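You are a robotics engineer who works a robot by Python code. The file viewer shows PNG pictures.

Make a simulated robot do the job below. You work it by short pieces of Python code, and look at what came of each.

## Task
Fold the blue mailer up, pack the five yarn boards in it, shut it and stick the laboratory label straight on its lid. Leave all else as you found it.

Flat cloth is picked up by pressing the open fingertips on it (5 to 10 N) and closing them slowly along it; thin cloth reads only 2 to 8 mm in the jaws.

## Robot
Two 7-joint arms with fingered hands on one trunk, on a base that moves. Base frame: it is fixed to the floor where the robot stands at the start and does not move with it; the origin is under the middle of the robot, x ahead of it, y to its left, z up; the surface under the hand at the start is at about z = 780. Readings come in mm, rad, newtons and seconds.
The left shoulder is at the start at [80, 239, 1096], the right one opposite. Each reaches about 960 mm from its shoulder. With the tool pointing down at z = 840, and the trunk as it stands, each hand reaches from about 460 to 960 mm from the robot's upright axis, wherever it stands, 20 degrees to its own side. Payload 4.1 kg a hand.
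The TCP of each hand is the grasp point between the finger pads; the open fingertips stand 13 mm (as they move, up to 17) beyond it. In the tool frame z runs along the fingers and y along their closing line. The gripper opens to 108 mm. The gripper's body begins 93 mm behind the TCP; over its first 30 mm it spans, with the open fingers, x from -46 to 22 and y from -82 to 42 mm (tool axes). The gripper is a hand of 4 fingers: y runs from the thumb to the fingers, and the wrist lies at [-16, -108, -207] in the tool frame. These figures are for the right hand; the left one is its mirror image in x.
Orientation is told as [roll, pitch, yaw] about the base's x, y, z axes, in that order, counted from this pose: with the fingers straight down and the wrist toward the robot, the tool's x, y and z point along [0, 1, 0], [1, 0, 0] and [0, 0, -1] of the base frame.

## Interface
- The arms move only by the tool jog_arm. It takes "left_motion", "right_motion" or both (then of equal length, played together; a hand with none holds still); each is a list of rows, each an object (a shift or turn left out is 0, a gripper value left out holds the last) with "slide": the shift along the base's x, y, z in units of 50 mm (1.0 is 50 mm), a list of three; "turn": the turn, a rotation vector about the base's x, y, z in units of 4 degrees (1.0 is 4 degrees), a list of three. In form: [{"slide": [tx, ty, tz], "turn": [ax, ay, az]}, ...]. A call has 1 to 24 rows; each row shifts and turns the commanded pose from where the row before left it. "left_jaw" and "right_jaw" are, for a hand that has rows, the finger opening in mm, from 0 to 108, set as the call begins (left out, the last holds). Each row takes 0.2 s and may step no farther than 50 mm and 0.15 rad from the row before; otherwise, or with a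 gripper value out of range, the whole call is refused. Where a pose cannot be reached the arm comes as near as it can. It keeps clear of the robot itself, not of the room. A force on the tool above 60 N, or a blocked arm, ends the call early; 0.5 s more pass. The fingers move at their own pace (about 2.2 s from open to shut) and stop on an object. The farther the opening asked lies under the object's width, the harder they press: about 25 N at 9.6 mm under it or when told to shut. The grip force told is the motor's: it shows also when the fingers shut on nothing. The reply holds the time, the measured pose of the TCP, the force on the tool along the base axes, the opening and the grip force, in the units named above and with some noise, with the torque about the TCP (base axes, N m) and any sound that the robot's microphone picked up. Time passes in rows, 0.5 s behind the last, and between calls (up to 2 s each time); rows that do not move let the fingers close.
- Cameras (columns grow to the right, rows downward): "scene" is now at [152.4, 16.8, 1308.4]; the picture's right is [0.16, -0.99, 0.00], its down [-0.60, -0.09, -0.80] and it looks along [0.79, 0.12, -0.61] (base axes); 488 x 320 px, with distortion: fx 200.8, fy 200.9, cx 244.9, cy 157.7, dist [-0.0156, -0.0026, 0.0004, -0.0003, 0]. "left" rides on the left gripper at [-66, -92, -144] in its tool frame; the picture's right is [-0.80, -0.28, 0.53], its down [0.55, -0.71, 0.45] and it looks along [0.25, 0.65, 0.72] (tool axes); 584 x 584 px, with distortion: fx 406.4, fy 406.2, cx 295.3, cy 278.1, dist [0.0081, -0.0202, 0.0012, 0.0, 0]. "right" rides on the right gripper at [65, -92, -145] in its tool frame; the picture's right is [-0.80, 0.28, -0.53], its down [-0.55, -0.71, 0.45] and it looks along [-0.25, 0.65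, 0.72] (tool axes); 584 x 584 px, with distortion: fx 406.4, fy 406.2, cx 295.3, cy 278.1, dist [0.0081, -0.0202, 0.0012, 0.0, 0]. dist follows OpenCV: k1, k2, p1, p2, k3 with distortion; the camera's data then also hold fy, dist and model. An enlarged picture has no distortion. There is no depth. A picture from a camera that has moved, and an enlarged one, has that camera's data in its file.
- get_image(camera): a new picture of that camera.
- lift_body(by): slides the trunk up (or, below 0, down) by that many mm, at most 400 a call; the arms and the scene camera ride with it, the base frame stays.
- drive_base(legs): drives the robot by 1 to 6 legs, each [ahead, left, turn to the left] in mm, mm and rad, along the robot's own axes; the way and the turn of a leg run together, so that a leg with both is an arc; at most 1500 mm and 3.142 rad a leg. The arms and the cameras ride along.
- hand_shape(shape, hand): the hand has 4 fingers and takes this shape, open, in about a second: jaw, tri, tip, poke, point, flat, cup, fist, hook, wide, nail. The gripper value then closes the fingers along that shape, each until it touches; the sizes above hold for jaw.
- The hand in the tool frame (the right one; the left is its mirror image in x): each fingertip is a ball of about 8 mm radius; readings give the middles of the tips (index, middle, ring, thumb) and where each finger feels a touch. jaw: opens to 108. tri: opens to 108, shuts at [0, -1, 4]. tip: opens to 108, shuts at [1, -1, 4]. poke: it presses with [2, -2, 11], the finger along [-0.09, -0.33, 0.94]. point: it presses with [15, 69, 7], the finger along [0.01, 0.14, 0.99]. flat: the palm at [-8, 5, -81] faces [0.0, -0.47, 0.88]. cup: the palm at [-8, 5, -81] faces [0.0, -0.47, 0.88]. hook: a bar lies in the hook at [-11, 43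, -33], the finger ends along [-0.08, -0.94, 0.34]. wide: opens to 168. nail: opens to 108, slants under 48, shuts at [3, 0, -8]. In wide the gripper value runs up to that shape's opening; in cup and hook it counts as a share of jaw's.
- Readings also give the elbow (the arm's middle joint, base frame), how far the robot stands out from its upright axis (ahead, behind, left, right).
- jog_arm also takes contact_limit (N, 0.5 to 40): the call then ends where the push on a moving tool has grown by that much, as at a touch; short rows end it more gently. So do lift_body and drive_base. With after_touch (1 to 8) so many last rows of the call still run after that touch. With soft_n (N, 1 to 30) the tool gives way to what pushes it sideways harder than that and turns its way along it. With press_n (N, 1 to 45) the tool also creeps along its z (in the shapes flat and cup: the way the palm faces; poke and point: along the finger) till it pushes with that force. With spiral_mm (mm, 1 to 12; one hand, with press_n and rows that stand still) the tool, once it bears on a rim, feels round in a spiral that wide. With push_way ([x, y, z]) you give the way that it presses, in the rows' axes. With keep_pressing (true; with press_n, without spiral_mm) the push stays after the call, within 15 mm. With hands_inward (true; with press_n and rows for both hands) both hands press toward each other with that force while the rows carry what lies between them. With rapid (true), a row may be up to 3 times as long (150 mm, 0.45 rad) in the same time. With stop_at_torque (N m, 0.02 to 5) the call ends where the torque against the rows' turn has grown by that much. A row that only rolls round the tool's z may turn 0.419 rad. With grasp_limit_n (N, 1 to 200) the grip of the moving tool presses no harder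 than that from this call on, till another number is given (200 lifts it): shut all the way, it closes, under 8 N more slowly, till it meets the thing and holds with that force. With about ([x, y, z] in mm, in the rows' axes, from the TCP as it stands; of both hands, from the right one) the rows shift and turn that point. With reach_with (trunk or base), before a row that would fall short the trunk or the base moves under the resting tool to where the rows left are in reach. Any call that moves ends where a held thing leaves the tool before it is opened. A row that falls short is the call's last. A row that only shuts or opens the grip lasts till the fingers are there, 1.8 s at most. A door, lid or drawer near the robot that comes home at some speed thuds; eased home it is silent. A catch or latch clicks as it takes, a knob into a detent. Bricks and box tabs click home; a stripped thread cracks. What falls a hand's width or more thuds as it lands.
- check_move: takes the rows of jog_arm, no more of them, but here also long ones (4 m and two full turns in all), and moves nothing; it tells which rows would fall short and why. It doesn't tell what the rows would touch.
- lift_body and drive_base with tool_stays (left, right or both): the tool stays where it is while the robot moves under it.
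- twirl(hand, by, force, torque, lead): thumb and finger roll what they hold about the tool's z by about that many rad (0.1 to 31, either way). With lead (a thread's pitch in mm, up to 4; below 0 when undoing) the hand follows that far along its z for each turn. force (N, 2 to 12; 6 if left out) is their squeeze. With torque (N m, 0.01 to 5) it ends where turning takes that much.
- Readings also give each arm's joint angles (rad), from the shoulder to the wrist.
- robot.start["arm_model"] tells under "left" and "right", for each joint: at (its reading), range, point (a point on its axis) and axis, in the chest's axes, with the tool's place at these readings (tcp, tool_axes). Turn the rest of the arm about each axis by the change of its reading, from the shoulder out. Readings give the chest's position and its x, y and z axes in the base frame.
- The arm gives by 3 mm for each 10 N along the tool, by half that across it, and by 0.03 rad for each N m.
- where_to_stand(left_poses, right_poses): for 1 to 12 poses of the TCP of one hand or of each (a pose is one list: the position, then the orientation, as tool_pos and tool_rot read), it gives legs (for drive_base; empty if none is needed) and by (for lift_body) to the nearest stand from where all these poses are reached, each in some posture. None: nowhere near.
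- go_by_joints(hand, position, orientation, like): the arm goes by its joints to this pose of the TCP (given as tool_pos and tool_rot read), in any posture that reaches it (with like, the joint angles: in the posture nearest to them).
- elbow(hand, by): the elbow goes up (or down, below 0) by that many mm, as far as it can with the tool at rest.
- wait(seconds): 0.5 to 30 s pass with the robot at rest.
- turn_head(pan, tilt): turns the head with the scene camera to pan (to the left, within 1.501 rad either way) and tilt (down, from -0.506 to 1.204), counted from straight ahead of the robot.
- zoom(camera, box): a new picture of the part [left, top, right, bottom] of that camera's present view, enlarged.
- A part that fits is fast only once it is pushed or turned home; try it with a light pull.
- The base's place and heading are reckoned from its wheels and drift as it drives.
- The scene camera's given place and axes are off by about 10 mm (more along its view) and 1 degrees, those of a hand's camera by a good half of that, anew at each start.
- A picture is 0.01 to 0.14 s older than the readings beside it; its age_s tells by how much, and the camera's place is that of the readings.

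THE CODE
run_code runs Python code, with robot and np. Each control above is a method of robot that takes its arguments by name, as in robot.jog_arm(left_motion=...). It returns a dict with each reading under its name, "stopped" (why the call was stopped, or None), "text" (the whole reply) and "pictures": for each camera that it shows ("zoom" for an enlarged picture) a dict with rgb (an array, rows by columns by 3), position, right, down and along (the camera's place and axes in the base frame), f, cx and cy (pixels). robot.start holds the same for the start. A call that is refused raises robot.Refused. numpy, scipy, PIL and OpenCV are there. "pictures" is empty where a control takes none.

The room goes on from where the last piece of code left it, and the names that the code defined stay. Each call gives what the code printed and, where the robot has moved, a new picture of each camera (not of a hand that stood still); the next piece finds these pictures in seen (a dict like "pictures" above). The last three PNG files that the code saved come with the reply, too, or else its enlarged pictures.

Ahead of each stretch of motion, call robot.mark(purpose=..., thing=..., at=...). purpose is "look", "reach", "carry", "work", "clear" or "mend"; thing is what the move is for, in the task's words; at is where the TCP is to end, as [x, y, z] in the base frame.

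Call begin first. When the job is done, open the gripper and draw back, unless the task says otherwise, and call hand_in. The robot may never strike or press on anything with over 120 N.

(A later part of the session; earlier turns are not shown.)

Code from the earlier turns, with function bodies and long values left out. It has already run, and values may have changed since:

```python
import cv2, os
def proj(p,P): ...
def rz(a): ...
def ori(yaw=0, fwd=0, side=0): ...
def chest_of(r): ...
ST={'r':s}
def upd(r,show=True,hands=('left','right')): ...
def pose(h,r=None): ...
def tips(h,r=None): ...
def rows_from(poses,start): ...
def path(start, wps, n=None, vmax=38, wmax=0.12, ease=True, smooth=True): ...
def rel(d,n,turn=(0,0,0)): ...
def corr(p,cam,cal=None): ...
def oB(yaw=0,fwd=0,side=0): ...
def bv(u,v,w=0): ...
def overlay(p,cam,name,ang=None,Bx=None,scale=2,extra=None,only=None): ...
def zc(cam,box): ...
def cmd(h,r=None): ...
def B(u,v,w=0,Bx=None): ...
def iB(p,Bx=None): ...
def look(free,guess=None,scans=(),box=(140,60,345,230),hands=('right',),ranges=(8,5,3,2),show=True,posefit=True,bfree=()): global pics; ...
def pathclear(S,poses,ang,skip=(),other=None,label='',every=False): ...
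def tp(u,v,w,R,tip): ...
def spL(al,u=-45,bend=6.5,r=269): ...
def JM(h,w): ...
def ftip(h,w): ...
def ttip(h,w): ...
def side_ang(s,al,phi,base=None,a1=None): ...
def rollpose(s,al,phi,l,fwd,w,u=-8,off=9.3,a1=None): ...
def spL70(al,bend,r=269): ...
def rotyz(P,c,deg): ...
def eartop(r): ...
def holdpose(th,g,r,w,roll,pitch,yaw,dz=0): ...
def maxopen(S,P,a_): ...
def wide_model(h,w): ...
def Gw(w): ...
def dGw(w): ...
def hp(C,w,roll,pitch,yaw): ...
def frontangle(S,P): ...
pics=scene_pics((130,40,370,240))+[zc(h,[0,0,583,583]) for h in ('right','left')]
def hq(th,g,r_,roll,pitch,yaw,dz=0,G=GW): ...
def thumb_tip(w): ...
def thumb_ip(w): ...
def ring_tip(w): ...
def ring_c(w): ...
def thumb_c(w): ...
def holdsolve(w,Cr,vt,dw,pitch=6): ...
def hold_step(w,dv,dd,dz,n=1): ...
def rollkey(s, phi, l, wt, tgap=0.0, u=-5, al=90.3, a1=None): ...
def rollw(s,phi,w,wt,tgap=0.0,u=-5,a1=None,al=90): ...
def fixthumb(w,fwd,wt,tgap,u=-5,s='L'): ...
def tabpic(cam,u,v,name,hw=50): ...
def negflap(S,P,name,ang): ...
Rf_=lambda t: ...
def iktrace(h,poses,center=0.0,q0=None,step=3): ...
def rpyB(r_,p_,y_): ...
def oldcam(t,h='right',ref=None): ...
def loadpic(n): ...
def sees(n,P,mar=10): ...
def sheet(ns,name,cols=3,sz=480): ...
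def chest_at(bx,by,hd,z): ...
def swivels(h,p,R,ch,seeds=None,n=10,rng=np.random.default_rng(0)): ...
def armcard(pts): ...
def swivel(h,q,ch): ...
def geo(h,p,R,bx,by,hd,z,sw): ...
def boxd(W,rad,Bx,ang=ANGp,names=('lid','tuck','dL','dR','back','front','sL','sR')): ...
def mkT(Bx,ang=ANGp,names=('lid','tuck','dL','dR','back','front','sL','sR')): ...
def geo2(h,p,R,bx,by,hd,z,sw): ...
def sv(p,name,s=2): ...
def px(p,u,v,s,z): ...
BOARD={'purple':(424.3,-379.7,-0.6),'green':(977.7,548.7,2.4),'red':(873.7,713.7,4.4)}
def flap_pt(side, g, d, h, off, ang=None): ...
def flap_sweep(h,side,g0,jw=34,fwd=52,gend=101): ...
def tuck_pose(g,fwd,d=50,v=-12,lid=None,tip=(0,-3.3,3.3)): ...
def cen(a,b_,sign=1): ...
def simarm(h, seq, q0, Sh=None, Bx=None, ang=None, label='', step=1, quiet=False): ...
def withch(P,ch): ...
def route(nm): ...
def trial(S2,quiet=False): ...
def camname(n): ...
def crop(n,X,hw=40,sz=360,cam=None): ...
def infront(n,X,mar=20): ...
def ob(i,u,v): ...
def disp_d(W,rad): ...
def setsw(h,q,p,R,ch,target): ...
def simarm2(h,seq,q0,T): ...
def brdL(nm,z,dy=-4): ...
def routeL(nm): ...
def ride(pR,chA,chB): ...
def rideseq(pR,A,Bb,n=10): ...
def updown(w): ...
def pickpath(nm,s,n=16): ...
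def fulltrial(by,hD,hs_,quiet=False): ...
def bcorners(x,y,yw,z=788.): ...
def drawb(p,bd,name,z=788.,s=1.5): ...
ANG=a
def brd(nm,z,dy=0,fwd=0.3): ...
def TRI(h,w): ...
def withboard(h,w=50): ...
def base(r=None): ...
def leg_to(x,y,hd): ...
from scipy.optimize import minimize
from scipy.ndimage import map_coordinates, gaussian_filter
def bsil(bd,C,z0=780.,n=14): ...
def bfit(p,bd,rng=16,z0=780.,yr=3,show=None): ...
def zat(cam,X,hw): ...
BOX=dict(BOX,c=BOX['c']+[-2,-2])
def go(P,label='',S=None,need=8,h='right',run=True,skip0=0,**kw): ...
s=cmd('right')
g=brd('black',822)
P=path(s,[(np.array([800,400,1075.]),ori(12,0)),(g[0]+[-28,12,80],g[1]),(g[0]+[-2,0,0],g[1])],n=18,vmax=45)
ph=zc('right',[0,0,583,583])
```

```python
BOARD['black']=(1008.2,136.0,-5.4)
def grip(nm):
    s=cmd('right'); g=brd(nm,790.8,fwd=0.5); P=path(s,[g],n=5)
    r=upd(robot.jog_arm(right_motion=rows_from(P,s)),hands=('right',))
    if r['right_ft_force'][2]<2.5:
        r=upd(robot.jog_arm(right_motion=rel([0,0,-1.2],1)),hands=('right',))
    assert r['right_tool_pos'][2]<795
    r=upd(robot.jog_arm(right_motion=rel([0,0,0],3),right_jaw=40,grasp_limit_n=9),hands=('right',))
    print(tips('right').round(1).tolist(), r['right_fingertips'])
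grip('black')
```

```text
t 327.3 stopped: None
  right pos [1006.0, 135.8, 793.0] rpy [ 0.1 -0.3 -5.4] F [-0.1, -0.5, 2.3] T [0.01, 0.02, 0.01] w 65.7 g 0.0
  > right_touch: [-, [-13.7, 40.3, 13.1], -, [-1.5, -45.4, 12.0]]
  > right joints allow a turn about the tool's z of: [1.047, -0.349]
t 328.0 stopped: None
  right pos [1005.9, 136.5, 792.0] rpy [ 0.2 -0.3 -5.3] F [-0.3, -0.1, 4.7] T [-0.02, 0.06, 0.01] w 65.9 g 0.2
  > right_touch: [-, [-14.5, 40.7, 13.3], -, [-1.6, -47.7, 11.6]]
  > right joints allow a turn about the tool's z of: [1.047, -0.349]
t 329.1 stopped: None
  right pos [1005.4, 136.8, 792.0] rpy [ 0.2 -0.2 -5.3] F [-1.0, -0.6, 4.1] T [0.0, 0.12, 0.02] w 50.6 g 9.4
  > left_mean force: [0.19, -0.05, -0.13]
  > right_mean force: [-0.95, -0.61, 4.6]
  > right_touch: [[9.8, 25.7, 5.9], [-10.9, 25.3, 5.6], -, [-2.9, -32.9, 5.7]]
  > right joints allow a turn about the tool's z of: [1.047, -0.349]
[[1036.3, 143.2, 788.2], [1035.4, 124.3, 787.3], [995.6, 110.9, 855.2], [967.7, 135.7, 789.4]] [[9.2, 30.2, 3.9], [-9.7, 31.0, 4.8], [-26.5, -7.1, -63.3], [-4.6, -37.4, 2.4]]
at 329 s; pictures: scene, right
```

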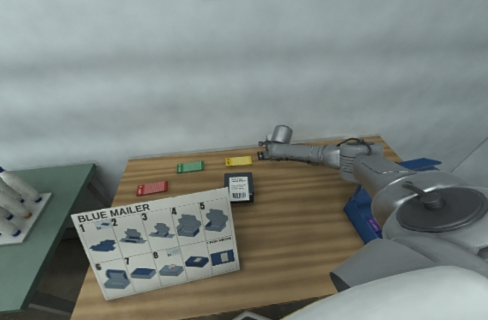

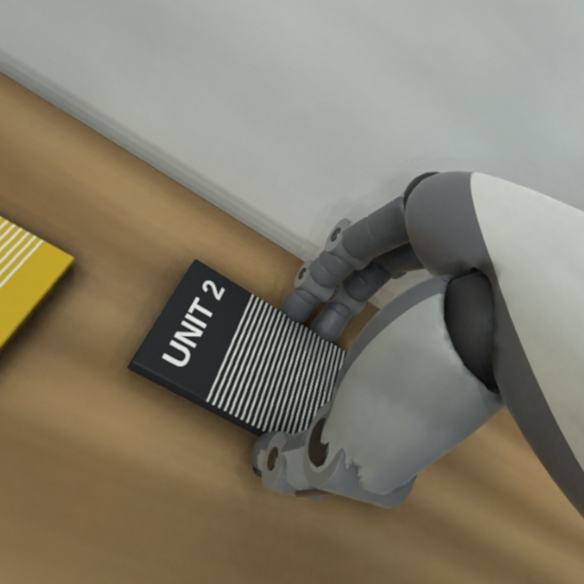

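```python
def lift_turn(nm,hD=-26):
    robot.mark(purpose='carry',thing=nm+' yarn board',at=B(-3,0,30).tolist())
    r=upd(robot.jog_arm(right_motion=rel([0,0,4],1)+rel([0,0,6],1)+rel([-1,0,10],1)),hands=('right',))
    t=r['right_touch']; print(r['right_fingertips'])
    assert all(isinstance(t[i],(list,tuple)) and t[i][2]<6.3 for i in (0,1,3)), 'marginal grip'
    b0=base(); zc0=r['chest position'][2]; TOP=(B(-60,15,330),oB(0,0.4))
    c=ride(TOP,chest_at(b0[0],b0[1],hD,zc0),chest_at(*b0,zc0)); s=cmd('right')
    P=path(s,[(s[0]+[-22,-4,100],s[1]),c],vmax=42,wmax=0.11)
    res=pathclear(withboard('right'),P[::3]+P[-1:],ANG,label='lift')
    r=go(P,'lift',S=withboard('right'))
    assert r['stopped'] is None
    r=upd(robot.drive_base(legs=[[0,0,float(np.radians(hD-base()[2]))]]),hands=('right',)); print(base())
lift_turn('black')
a,b=look(['lid','tuck'],box=(150,100,400,264),hands=('right',),ranges=(14,8,5,3,2))
```

```text
t 330.2 stopped: None
  right pos [1005.5, 136.5, 812.6] rpy [ 0.1 -0.5 -5.3] F [0.0, 0.7, -0.3] T [0.0, -0.03, -0.04] w 49.1 g 9.4
  > right_touch: [[9.7, 23.6, 3.3], [-8.4, 24.9, 3.7], -, [-2.3, -30.1, 2.4]]
  > right joints allow a turn about the tool's z of: [1.222, -0.524]
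[[9.7, 29.9, 3.6], [-8.8, 30.7, 4.4], [-26.9, -5.0, -70.6], [-3.1, -36.2, 2.3]]
lift [(0, 40.9, 'board', 'table'), (1, 139.7, 'board', 'table'), (2, 215.9, 'board', 'table'), (3, 241.2, 'board', 'card'), (4, 182.6, 'board', 'card'), (5, 172.7, 'board', 'card')]
lift q [ 0.84  1.6  -0.99  2.2   1.29 -0.74  0.43] sw [100. 443.] elb [ 538. -139. 1374.] {'card': (275, 0), 'box': (83, 0), 'table': (212, 0), 'hcard': (173, 13), 'hbox': (276, 3), 'hdisp': (130, 2), 'wall': (14, 0), 'marg': (32, 13), 'err': (0, 13)}
t 333.4 stopped: None
  right pos [813.1, 215.5, 1112.0] rpy [ 0.  -0.3 49.1] F [-0.4, 0.2, -1.2] T [-0.01, 0.0, 0.0] w 48.8 g 8.9
  > right_touch: [[9.6, 23.4, 4.0], [-9.1, 25.1, 3.6], -, [-3.1, -30.0, 4.6]]
  > right joints allow a turn about the tool's z of: [2.269, -3.491]
  q [0.808, 1.597, -0.962, 2.204, 1.269, -0.74, 0.447] [ 99. 441.] elbow [533.8, -141.5, 1374.5]
t 336.0 stopped: None
  right pos [523.1, -199.9, 1112.1] rpy [ 0.  -0.2  5.7] F [-0.1, -0.8, 0.7] T [0.0, 0.01, 0.0] w 48.8 g 9.6
  > right_touch: [[9.5, 24.1, 3.4], [-9.0, 25.1, 4.3], -, [-3.1, -30.0, 5.2]]
[154.3  364.9  -24.92]
fit c [ 584.5 -207. ] yaw 4.83 {} {'lid': 3.3, 'tuck': 61.6} inl floor:29/89 back:2/2 lid:4/6 tuck:111/137 beR:15/23 sR:37/81 iR:52/102 dR:5/19 front:47/70 feR:2/11 feL:20/97 beL:10/61 sL:85/95 iL:11/41 dL:10/19
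at 336 s; pictures: scene, right, left, z2.png, z3.png
```

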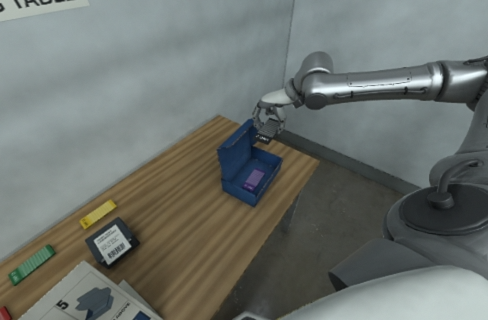

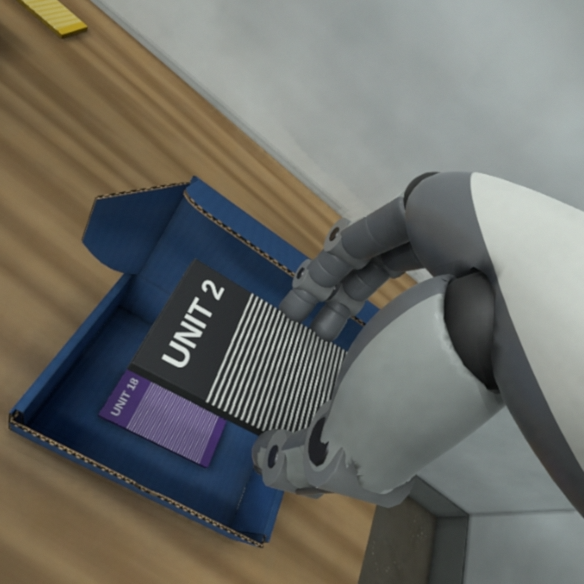

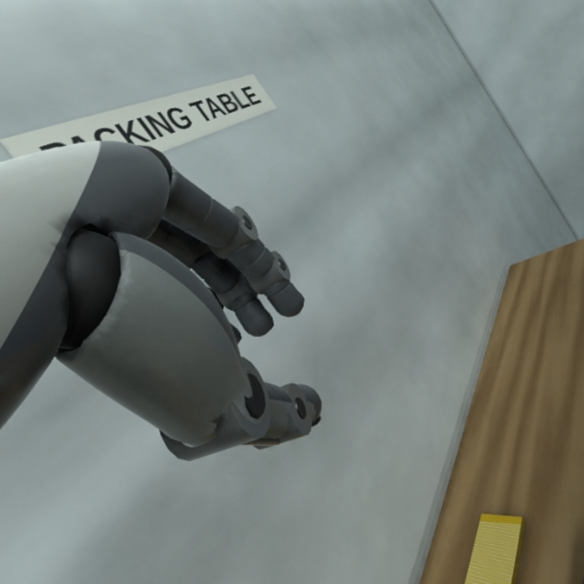

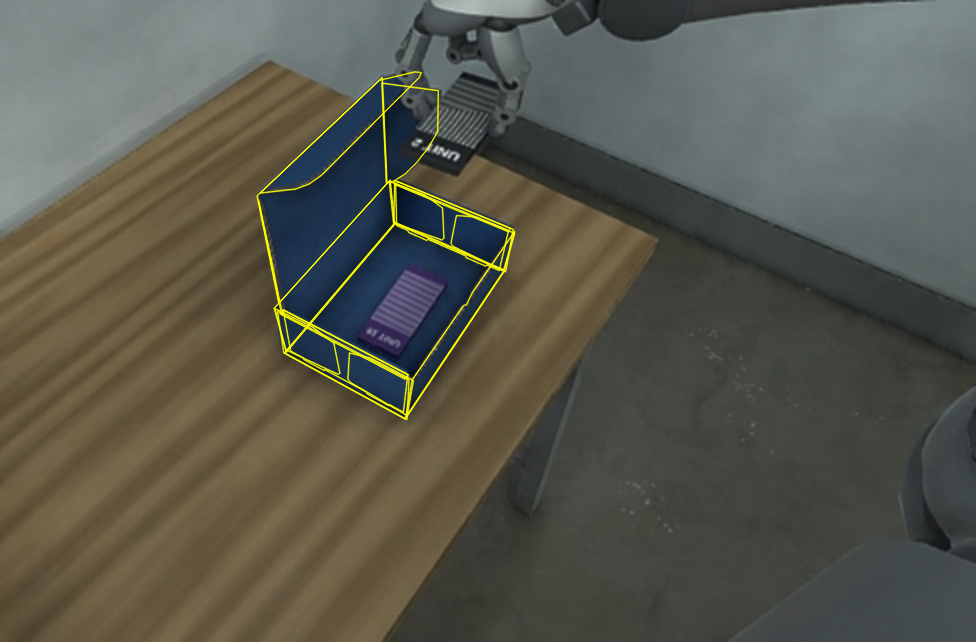

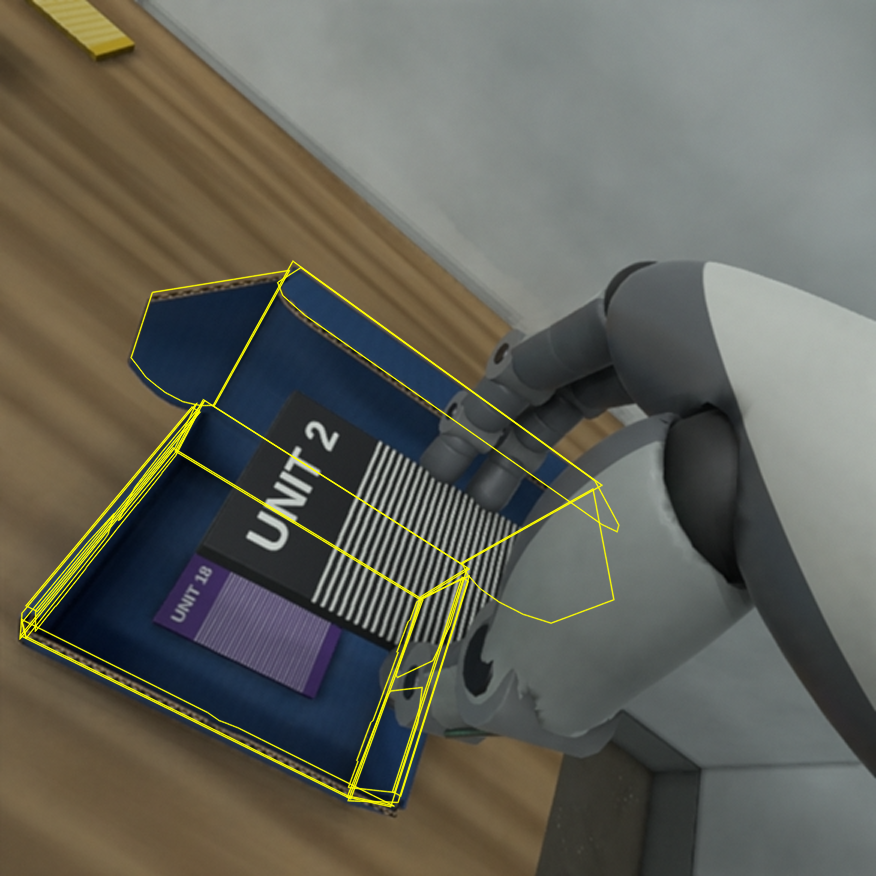

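```python
BOX=b; ANG=a
ph=pics[-1]
c1=px(ph,154,621,1.5,790.3); c2=px(ph,317,692,1.5,790.3); e=(c1-c2)[:2]; print(np.linalg.norm(e)); e/=np.linalg.norm(e)
cs=(c1+c2)[:2]/2+27.1*np.array([e[1],-e[0]]); print('stack',cs,iB([*cs,790]),np.degrees(np.arctan2(e[1],e[0]))-90)
def drop(k,cs,yw=None):
    yw=BOX['yaw'] if yw is None else yw
    R=ori(yw,0.4); c=np.array([*cs,0.])+rz(yw)@[2.0,0,0]; zt=782.3+8*k+12.3
    s=cmd('right'); d=c-B(0,0,0); d[2]=0
    P=path(s,[(B(-42,8,190)+d,R),(B(-12,2,105)+d,R),(c+[0,0,zt+14],R)],n=10,vmax=45)+[(c+[0,0,zt+5],R),(c+[0,0,zt-0.3],R)]
    res=pathclear(withboard('right'),P[:-1],ANG,skip=('floor',),label='drop'); assert min(c_[0][0] for c_ in res[:-2])>8
    return go(P,'drop',S=withboard('right'))
r=drop(1,cs)
```

```text
128.83818305058753
stack [ 576.44 -208.39] [-8.19 -0.68  7.7 ] 8.906675707125231
drop [(0, 64.8, 'middle', 'tuck'), (1, 44.3, 'middle', 'tuck'), (2, 29.5, 'middle', 'tuck'), (3, 29.4, 'middle', 'tuck'), (4, 37.1, 'middle', 'tuck'), (5, 38.0, 'palm', 'tuck'), (6, 37.9, 'thumb', 'front'), (7, 24.2, 'thumb', 'front'), (8, 21.8, 'thumb', 'front'), (9, 22.0, 'thumb', 'front'), (10, 14.4, 'board', 'table')]
drop q [ 0.57  1.02 -1.15  1.56  0.83 -0.44  0.38] sw [ 92. 590.] elb [ 166. -223. 1164.] {'card': (563, 11), 'box': (105, 11), 'table': (181, 11), 'hcard': (502, 4), 'hbox': (21, 11), 'hdisp': (427, 8), 'wall': (435, 9), 'marg': (34, 0), 'err': (0, 11)}
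t 338.9 stopped: None
  right pos [578.6, -208.1, 803.1] rpy [ 0.1 -0.2  4.7] F [0.1, 0.4, 4.0] T [0.0, 0.04, 0.01] w 49.4 g 9.0
  > right_touch: [[10.3, 23.8, 3.5], [-10.1, 24.6, 3.8], -, [-2.7, -29.4, 2.4]]
  > right joints allow a turn about the tool's z of: [3.316, -0.175]
  q [0.555, 1.019, -1.133, 1.578, 0.808, -0.454, 0.394] [ 91. 587.] elbow [163.1, -224.3, 1166.6]
at 339 s; pictures: scene, right
```

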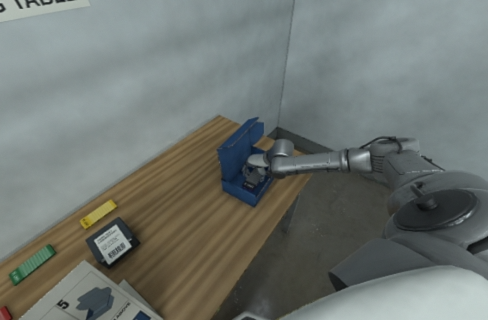

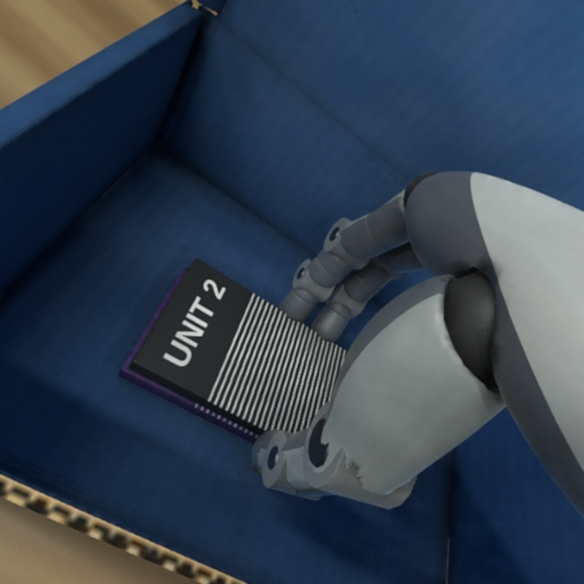

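```python
def rise_turn(nm_done,nm,hd):
    TOP=(B(-60,15,330),oB(0,0.4)); robot.mark(purpose='clear',thing=nm_done+' yarn board',at=TOP[0].tolist())
    p_,R_=pose('right')
    P=[(p_+[0,0,0.3],R_),(p_+[0,0,2],R_)]+path((p_+[0,0,2],R_),[(p_+bv(-8,0,75),R_),(B(-46,8,190),TOP[1]),TOP],n=9,vmax=45)
    res=pathclear(TRI('right',66),P,ANG,skip=('floor','table'),label='rise'); assert min(c_[0][0] for c_ in res[2:])>8
    go(P,'rise',right_jaw=66)
    robot.mark(purpose='reach',thing=nm+' yarn board',at=brd(nm,792)[0].tolist())
    r=upd(robot.drive_base(legs=[[0,0,float(np.radians(hd-base()[2]))]]),hands=('right',)); print(base())
    for cam in ('scene','right'):
        z_=zat(cam,[*BOARD[nm][:2],785],41 if cam=='scene' else 110); print(nm,cam,np.round(BOARD[nm],1),bfit(z_,BOARD[nm],rng=25,show='t_%s.png'%cam))
rise_turn('black','yellow',26)
```

```text
rise [(0, 12.2, 'thumb', 'table'), (1, 13.9, 'thumb', 'table'), (2, 17.9, 'thumb', 'front'), (3, 24.4, 'thumb', 'front'), (4, 41.6, 'palm', 'tuck'), (5, 36.3, 'middle', 'tuck'), (6, 28.0, 'middle', 'tuck'), (7, 26.2, 'middle', 'tuck'), (8, 41.9, 'middle', 'tuck'), (9, 60.6, 'middle', 'tuck'), (10, 71.1, 'middle', 'tuck')]
rise q [ 0.81  1.58 -0.97  2.2   1.25 -0.75  0.46] sw [ 99. 442.] elb [  79. -263. 1373.] {'card': (563, 0), 'box': (106, 2), 'table': (182, 0), 'hcard': (507, 1), 'hbox': (18, 2), 'hdisp': (464, 0), 'wall': (433, 0), 'marg': (31, 10), 'err': (0, 10)}
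t 342.3 stopped: None
  right pos [520.6, -196.2, 1111.4] rpy [ 0.  -0.7  5.1] F [0.5, -0.2, 0.4] T [0.01, 0.0, 0.02] w 65.2 g 0.0
  > right joints allow a turn about the tool's z of: [2.269, -3.491]
  q [0.777, 1.6, -0.946, 2.22, 1.241, -0.728, 0.466] [ 99. 436.] elbow [69.1, -262.1, 1376.8]
t 345.2 stopped: None
  right pos [822.2, 287.2, 1110.7] rpy [ 0.1 -0.7 55.3] F [0.2, -1.5, -0.5] T [0.01, 0.01, 0.01] w 65.2 g 0.1
[154.5  367.    25.32]
yellow scene [982.7 305.5  -2.4] ((981.9, 301.3, -3.0), np.float64(14.5))
yellow right [982.7 305.5  -2.4] ((980.6, 300.8, -3.4), np.float64(15.9))
at 345 s; pictures: scene, right, left, t_scene.png, t_right.png
```

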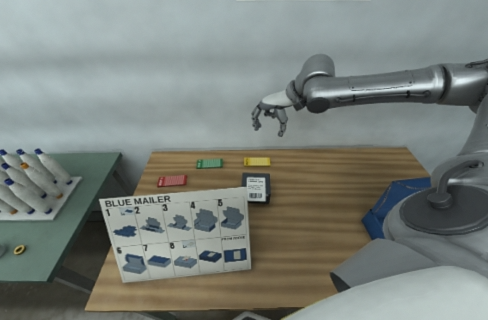

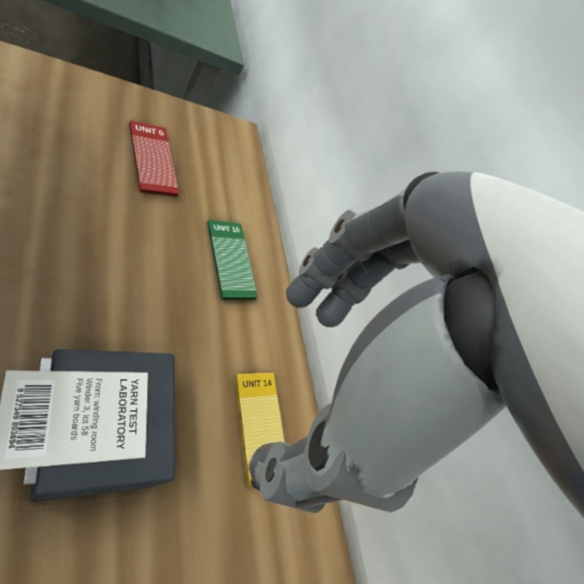

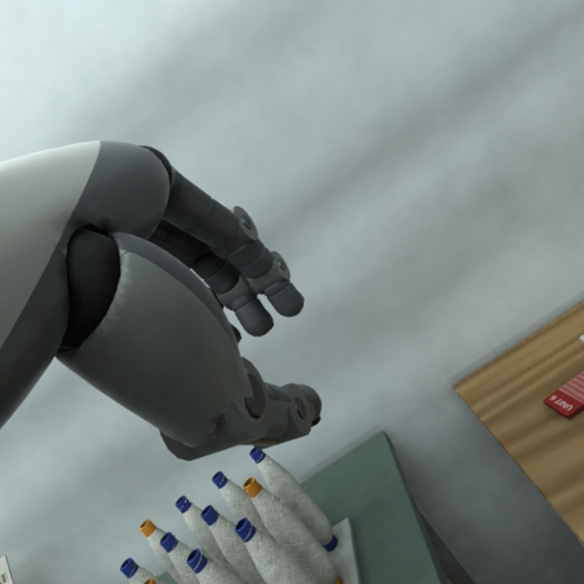

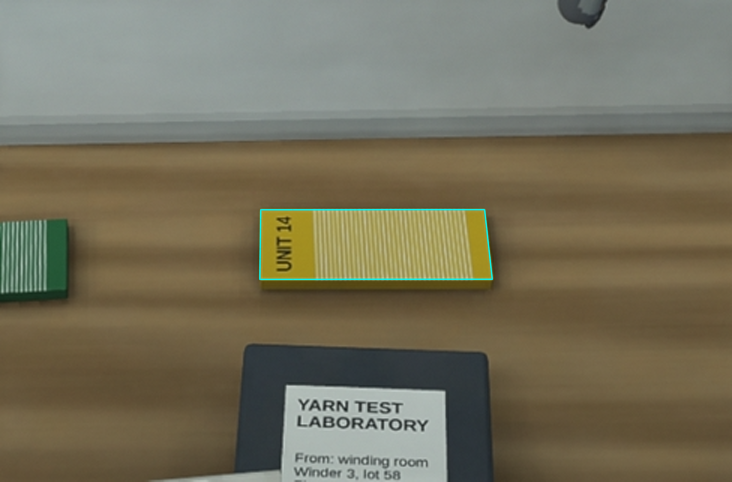

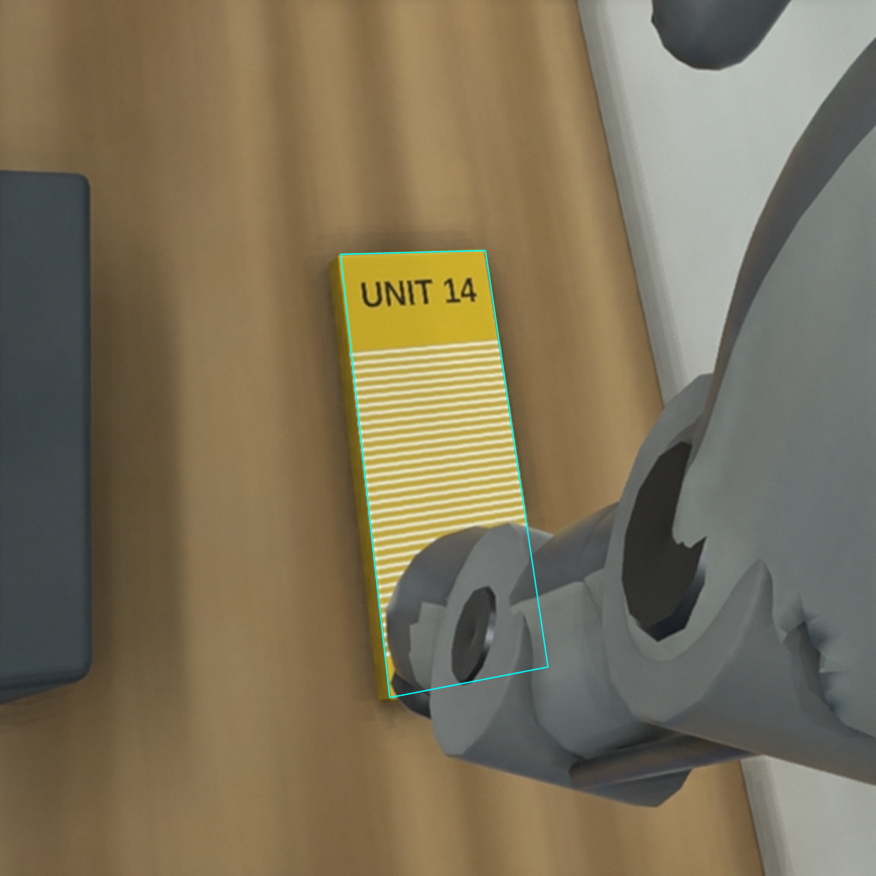

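```python
zlabR=zat('right',[775,328,853],110); zlabS=zat('scene',[775,328,853],41); sv(zlabR,'t2.png',1.5); sv(zlabS,'t3.png',2)
BOARD['yellow']=(981.3,301.0,-3.2)
def approach(nm,mid=None):
    s=cmd('right'); g=brd(nm,822,fwd=0.5)
    P=path(s,([mid] if mid else [])+[(g[0]+[-18,-4,85],g[1]),g],vmax=45)
    r=go(P,nm)
    ph=zc('right',[0,0,583,583]); f,sc=bfit(ph,BOARD[nm],rng=8,show='t1.png'); print(f,sc)
    assert np.abs(np.array(f)-BOARD[nm]).max()<5.5
    BOARD[nm]=f
approach('yellow'); grip('yellow')
```

```text
yellow q [ 0.65  0.82 -1.06  1.27  0.38 -0.93  1.43] sw [ 77. 630.] elb [ 636.   69. 1136.] {'card': (164, 13), 'box': (117, 10), 'table': (200, 13), 'hcard': (185, 7), 'hbox': (359, 0), 'hdisp': (58, 12), 'wall': (32, 13), 'marg': (32, 0), 'err': (0, 13)}
t 349.0 stopped: None
  right pos [981.4, 303.2, 824.6] rpy [-0.1 -0.4 -3.2] F [-1.0, -0.5, -0.1] T [0.03, 0.01, -0.01] w 65.2 g 0.1
  > right joints allow a turn about the tool's z of: [1.396, -0.873]
  q [0.654, 0.84, -1.058, 1.312, 0.391, -0.953, 1.435] [ 77. 624.] elbow [635.7, 63.3, 1132.5]
(983.2, 300.4, -2.9) 13.3
t 350.5 stopped: None
  right pos [983.9, 298.3, 792.7] rpy [-0.2 -0.3 -3.2] F [0.7, -0.1, 7.7] T [0.01, 0.19, -0.01] w 66.0 g 0.1
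  > right_touch: [[14.9, 42.3, 13.1], [-12.8, 38.8, 13.0], -, [-1.2, -47.3, 12.1]]
  > right joints allow a turn about the tool's z of: [1.222, -0.698]
t 351.6 stopped: None
  right pos [984.0, 298.5, 793.0] rpy [-0.1 -0.2 -3.2] F [-2.0, -0.1, 8.9] T [0.01, 0.29, 0.02] w 51.2 g 8.9
  > left_mean force: [-0.05, 0.22, 0.12]
  > right_mean force: [-1.09, -0.29, 8.26]
  > right_touch: [[10.6, 26.3, 5.2], [-9.0, 23.9, 4.3], -, [-1.0, -37.9, 8.7]]
  > right joints allow a turn about the tool's z of: [1.222, -0.698]
[[1015.0, 305.3, 789.6], [1013.5, 287.4, 789.2], [975.3, 271.6, 855.7], [945.6, 296.6, 789.9]] [[8.5, 30.6, 3.5], [-9.5, 30.1, 3.9], [-27.4, -7.0, -62.7], [-4.0, -38.2, 3.0]]
at 352 s; pictures: scene, right, t2.png, t3.png, t1.png
```

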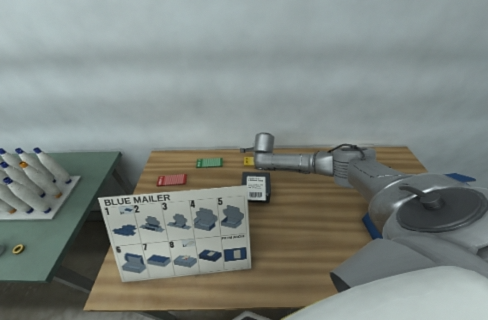

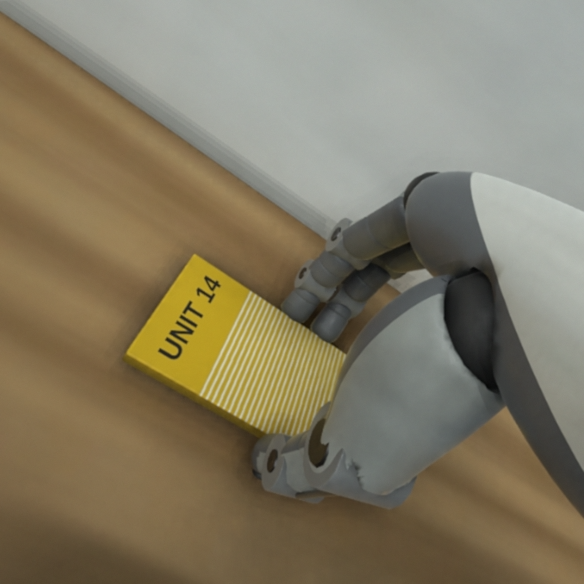

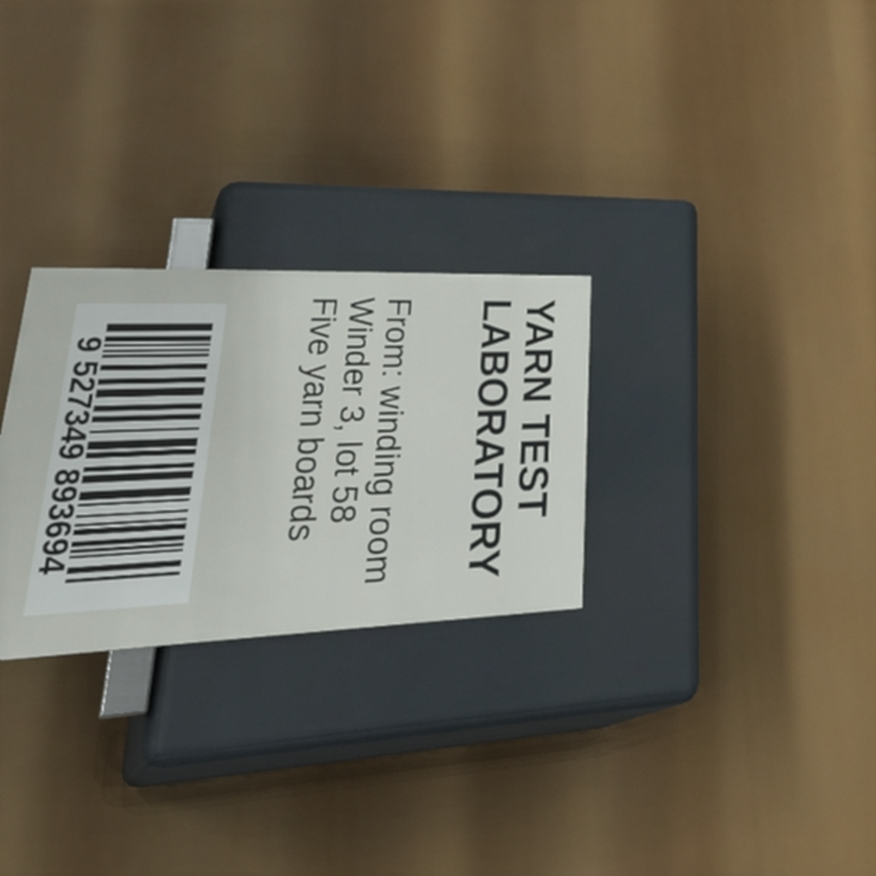

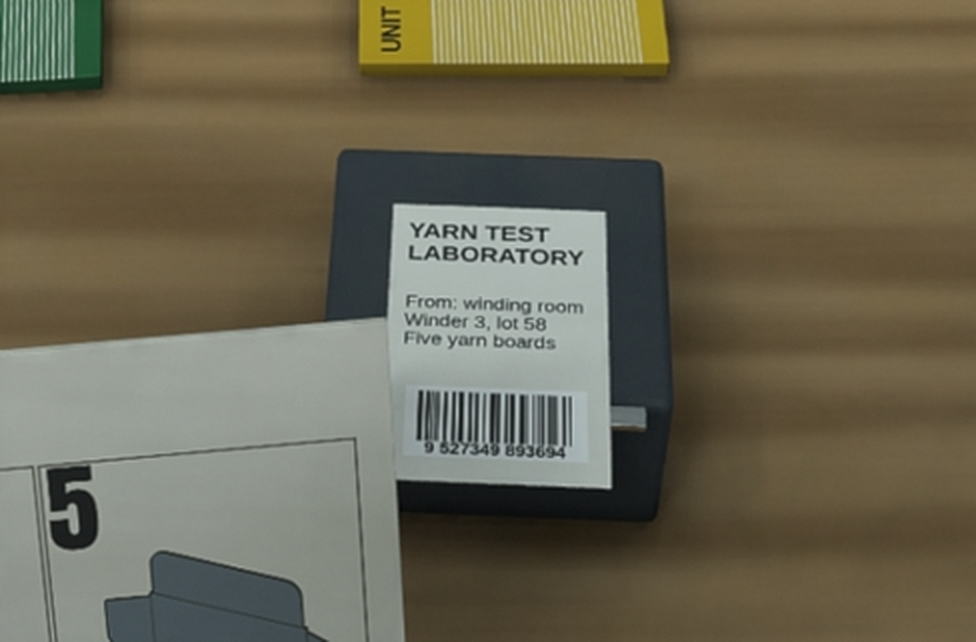

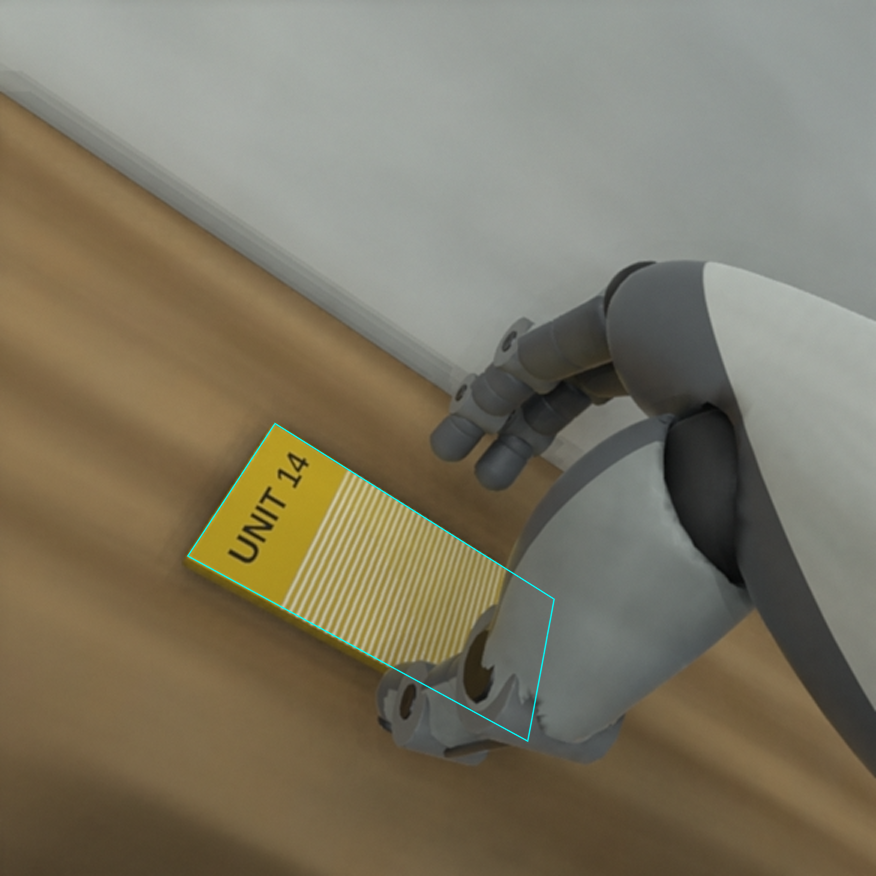

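```python
lift_turn('yellow',hD=-25.5)
a,b=look(['lid','tuck'],box=(150,100,400,264),hands=('right',),ranges=(14,8,5,3,2),show=False)
ph=pics[-1]; overlay(robot.zoom(camera='right',box=[0,0,583,583])['pictures']['zoom'],'right','z3.png',ang=a,Bx=b,scale=1.5,only=('floor','front','rL','rR'))
```

```text
t 352.7 stopped: None
  right pos [982.5, 299.1, 808.0] rpy [ 0.  -0.5 -3.2] F [0.1, 0.1, -0.7] T [-0.04, 0.03, 0.02] w 48.4 g 9.1
  > right_touch: [[10.8, 25.1, 3.8], [-9.1, 24.7, 4.0], -, [-3.9, -30.1, 3.9]]
  > right joints allow a turn about the tool's z of: [1.222, -0.698]
[[10.3, 29.8, 3.6], [-9.5, 30.1, 3.9], [-26.7, -3.9, -71.2], [-3.7, -35.6, 3.7]]
lift [(0, 36.1, 'board', 'table'), (1, 132.9, 'board', 'table'), (2, 184.2, 'cam', 'card'), (3, 191.2, 'board', 'card'), (4, 152.5, 'board', 'card'), (5, 139.7, 'board', 'card')]
lift q [ 0.79  1.56 -0.92  2.2   1.26 -0.79  0.45] sw [ 97. 442.] elb [ 595.  -92. 1360.] {'card': (167, 0), 'box': (110, 2), 'table': (207, 0), 'hcard': (140, 14), 'hbox': (367, 5), 'hdisp': (62, 0), 'wall': (36, 0), 'marg': (31, 14), 'err': (0, 14)}
t 356.2 stopped: None
  right pos [824.0, 297.2, 1111.6] rpy [ 0.1 -0.6 55.9] F [0.5, -0.3, -0.1] T [0.02, 0.02, -0.01] w 49.1 g 9.2
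  > right_touch: [[9.9, 24.9, 3.9], [-9.9, 25.0, 3.5], -, [-3.9, -30.5, 3.4]]
  > right joints allow a turn about the tool's z of: [2.269, -3.491]
  q [0.801, 1.574, -0.923, 2.211, 1.269, -0.775, 0.454] [ 97. 439.] elbow [591.9, -96.9, 1362.8]
t 359.5 stopped: None
  right pos [534.3, -187.6, 1113.2] rpy [ 0.1 -0.5  6.2] F [-0.2, 0.1, -0.2] T [0.03, 0.01, 0.02] w 48.9 g 9.4
  > right_touch: [[10.9, 25.1, 3.6], [-10.0, 24.5, 3.7], -, [-3.2, -29.4, 3.6]]
[152.8  368.2  -23.89]
fit c [ 586.6 -205.1] yaw 5.02 {} {'lid': 6.5, 'tuck': 52.0} inl floor:39/85 back:2/6 lid:1/3 tuck:68/100 beR:8/16 sR:35/80 iR:55/104 dR:12/12 front:51/64 feR:1/7 feL:20/85 beL:6/48 sL:88/98 iL:6/6 dL:29/42
at 360 s; pictures: scene, right, left, z3.png
```

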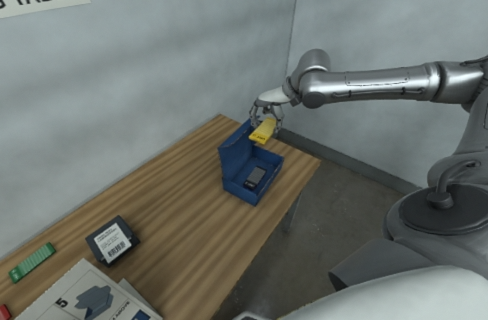

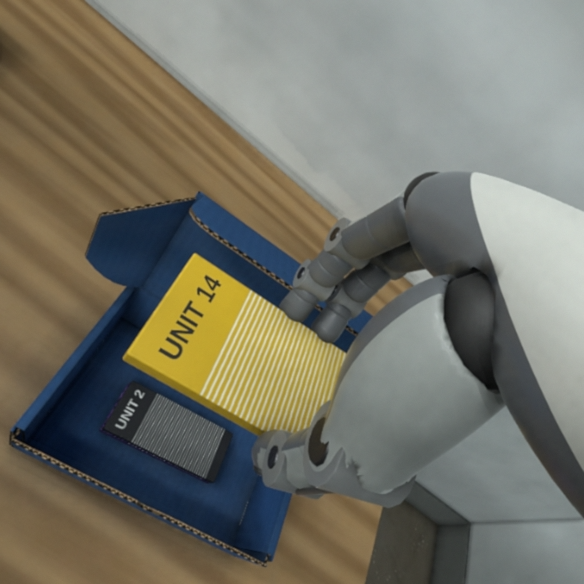

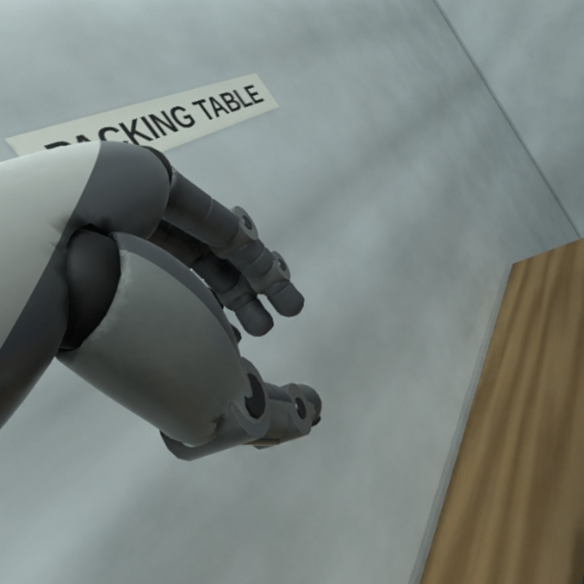

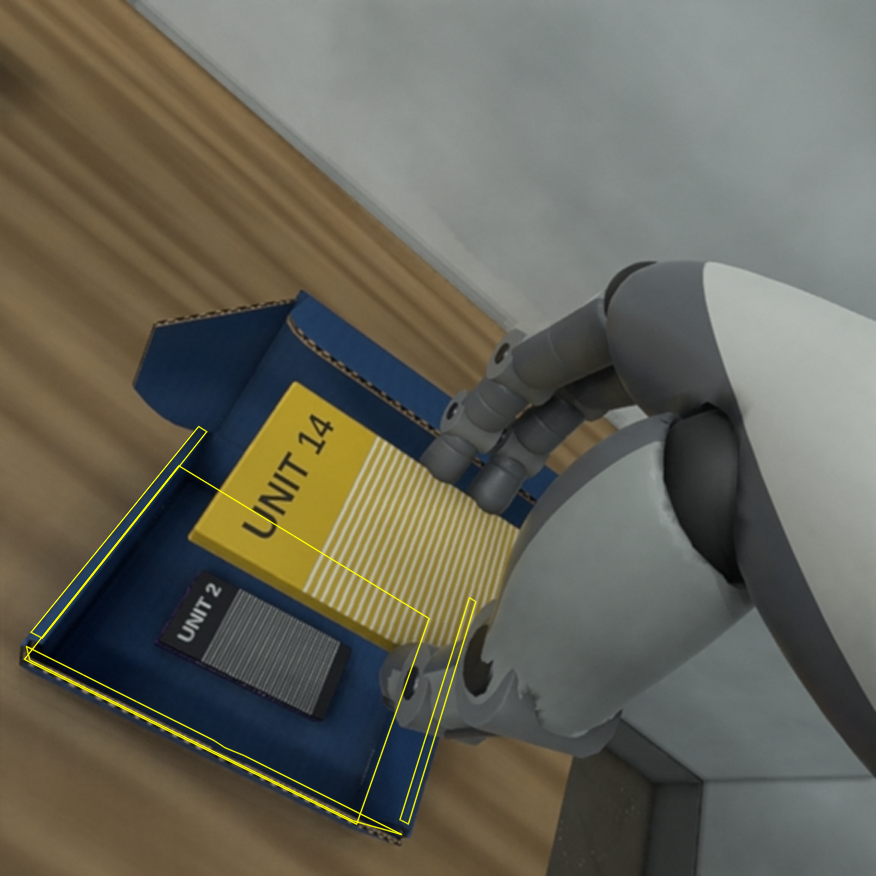

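```python
BOX=b; ANG=dict(a,lid=4,tuck=60)
Cn=np.array([px(ph,u,v,1.5,798.3) for u,v in [(199,571),(350,646),(323,718),(163,643)]]); cs=Cn.mean(0)[:2]; print(Cn.round(1).tolist(),cs,iB([*cs,790]))
r=drop(2,cs+bv(0,0)[:2])
```

```text
[[593.1, -137.8, 798.3], [611.7, -265.6, 798.3], [557.9, -273.3, 798.3], [541.2, -148.9, 798.3]] [ 575.96 -206.43] [-10.7   -0.37   7.7 ]
drop [(0, 56.6, 'middle', 'tuck'), (1, 36.7, 'middle', 'tuck'), (2, 25.1, 'middle', 'tuck'), (3, 27.1, 'middle', 'tuck'), (4, 38.9, 'middle', 'tuck'), (5, 40.5, 'palm', 'tuck'), (6, 39.2, 'thumb', 'front'), (7, 25.4, 'thumb', 'front'), (8, 19.7, 'thumb', 'front'), (9, 20.3, 'thumb', 'front'), (10, 19.4, 'thumb', 'front')]
drop q [ 0.54  1.05 -1.11  1.62  0.81 -0.48  0.39] sw [ 91. 578.] elb [ 161. -228. 1163.] {'card': (563, 11), 'box': (107, 9), 'table': (189, 11), 'hcard': (497, 0), 'hbox': (19, 11), 'hdisp': (425, 9), 'wall': (436, 11), 'marg': (32, 0), 'err': (0, 11)}
t 362.4 stopped: None
  right pos [577.7, -206.9, 812.6] rpy [-0.2 -0.6  5.3] F [-0.5, 0.4, 6.8] T [-0.05, 0.09, 0.02] w 49.7 g 9.0
  > right_touch: [[10.0, 25.5, 4.2], [-8.6, 24.8, 4.3], -, [-4.3, -30.2, 2.5]]
  > right joints allow a turn about the tool's z of: [3.491, -0.175]
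  q [0.538, 1.049, -1.096, 1.625, 0.813, -0.478, 0.387] [ 91. 577.] elbow [157.3, -226.9, 1165.0]
at 362 s; pictures: scene, right
```

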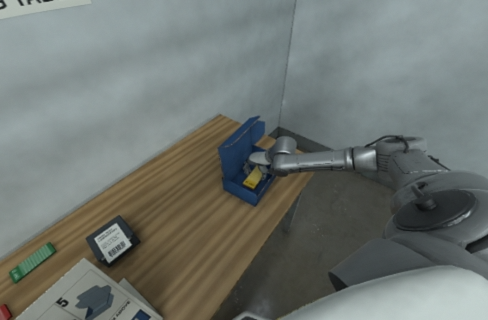

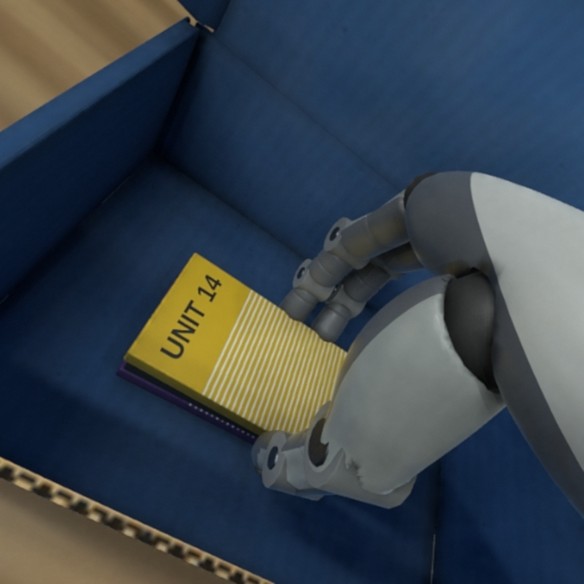

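```python
rise_turn('yellow','green',46)
```

```text
rise [(0, 15.0, 'thumb', 'front'), (1, 15.1, 'thumb', 'front'), (2, 15.6, 'thumb', 'front'), (3, 25.3, 'thumb', 'front'), (4, 38.4, 'palm', 'tuck'), (5, 34.5, 'middle', 'tuck'), (6, 26.0, 'middle', 'tuck'), (7, 25.5, 'middle', 'tuck'), (8, 41.0, 'middle', 'tuck'), (9, 59.1, 'index', 'tuck'), (10, 69.4, 'index', 'tuck')]
rise q [ 0.79  1.59 -0.93  2.2   1.27 -0.76  0.46] sw [ 98. 441.] elb [  80. -263. 1367.] {'card': (563, 0), 'box': (108, 2), 'table': (191, 0), 'hcard': (507, 0), 'hbox': (15, 0), 'hdisp': (462, 0), 'wall': (434, 0), 'marg': (31, 10), 'err': (0, 10)}
t 365.1 stopped: None
  right pos [523.7, -194.7, 1111.9] rpy [ 0.1 -0.2  4.6] F [0.2, -0.6, 0.2] T [-0.02, -0.01, -0.02] w 65.9 g 0.1
  > right joints allow a turn about the tool's z of: [2.269, -3.491]
  q [0.771, 1.606, -0.909, 2.224, 1.262, -0.763, 0.476] [ 99. 435.] elbow [76.5, -264.4, 1369.2]
t 368.5 stopped: None
  right pos [812.3, 510.0, 1112.9] rpy [ 0.1 -0.2 73.5] F [0.1, 0.1, 0.6] T [-0.01, -0.01, 0.02] w 65.9 g 0.2
[157.4  367.7   44.52]
green scene [980.5 545.3   2. ] ((982.9, 532.7, 0.9), np.float64(4.7))
green right [980.5 545.3   2. ] ((984.9, 530.5, 1.0), np.float64(13.8))
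at 368 s; pictures: scene, right, left, t_scene.png, t_right.png
```

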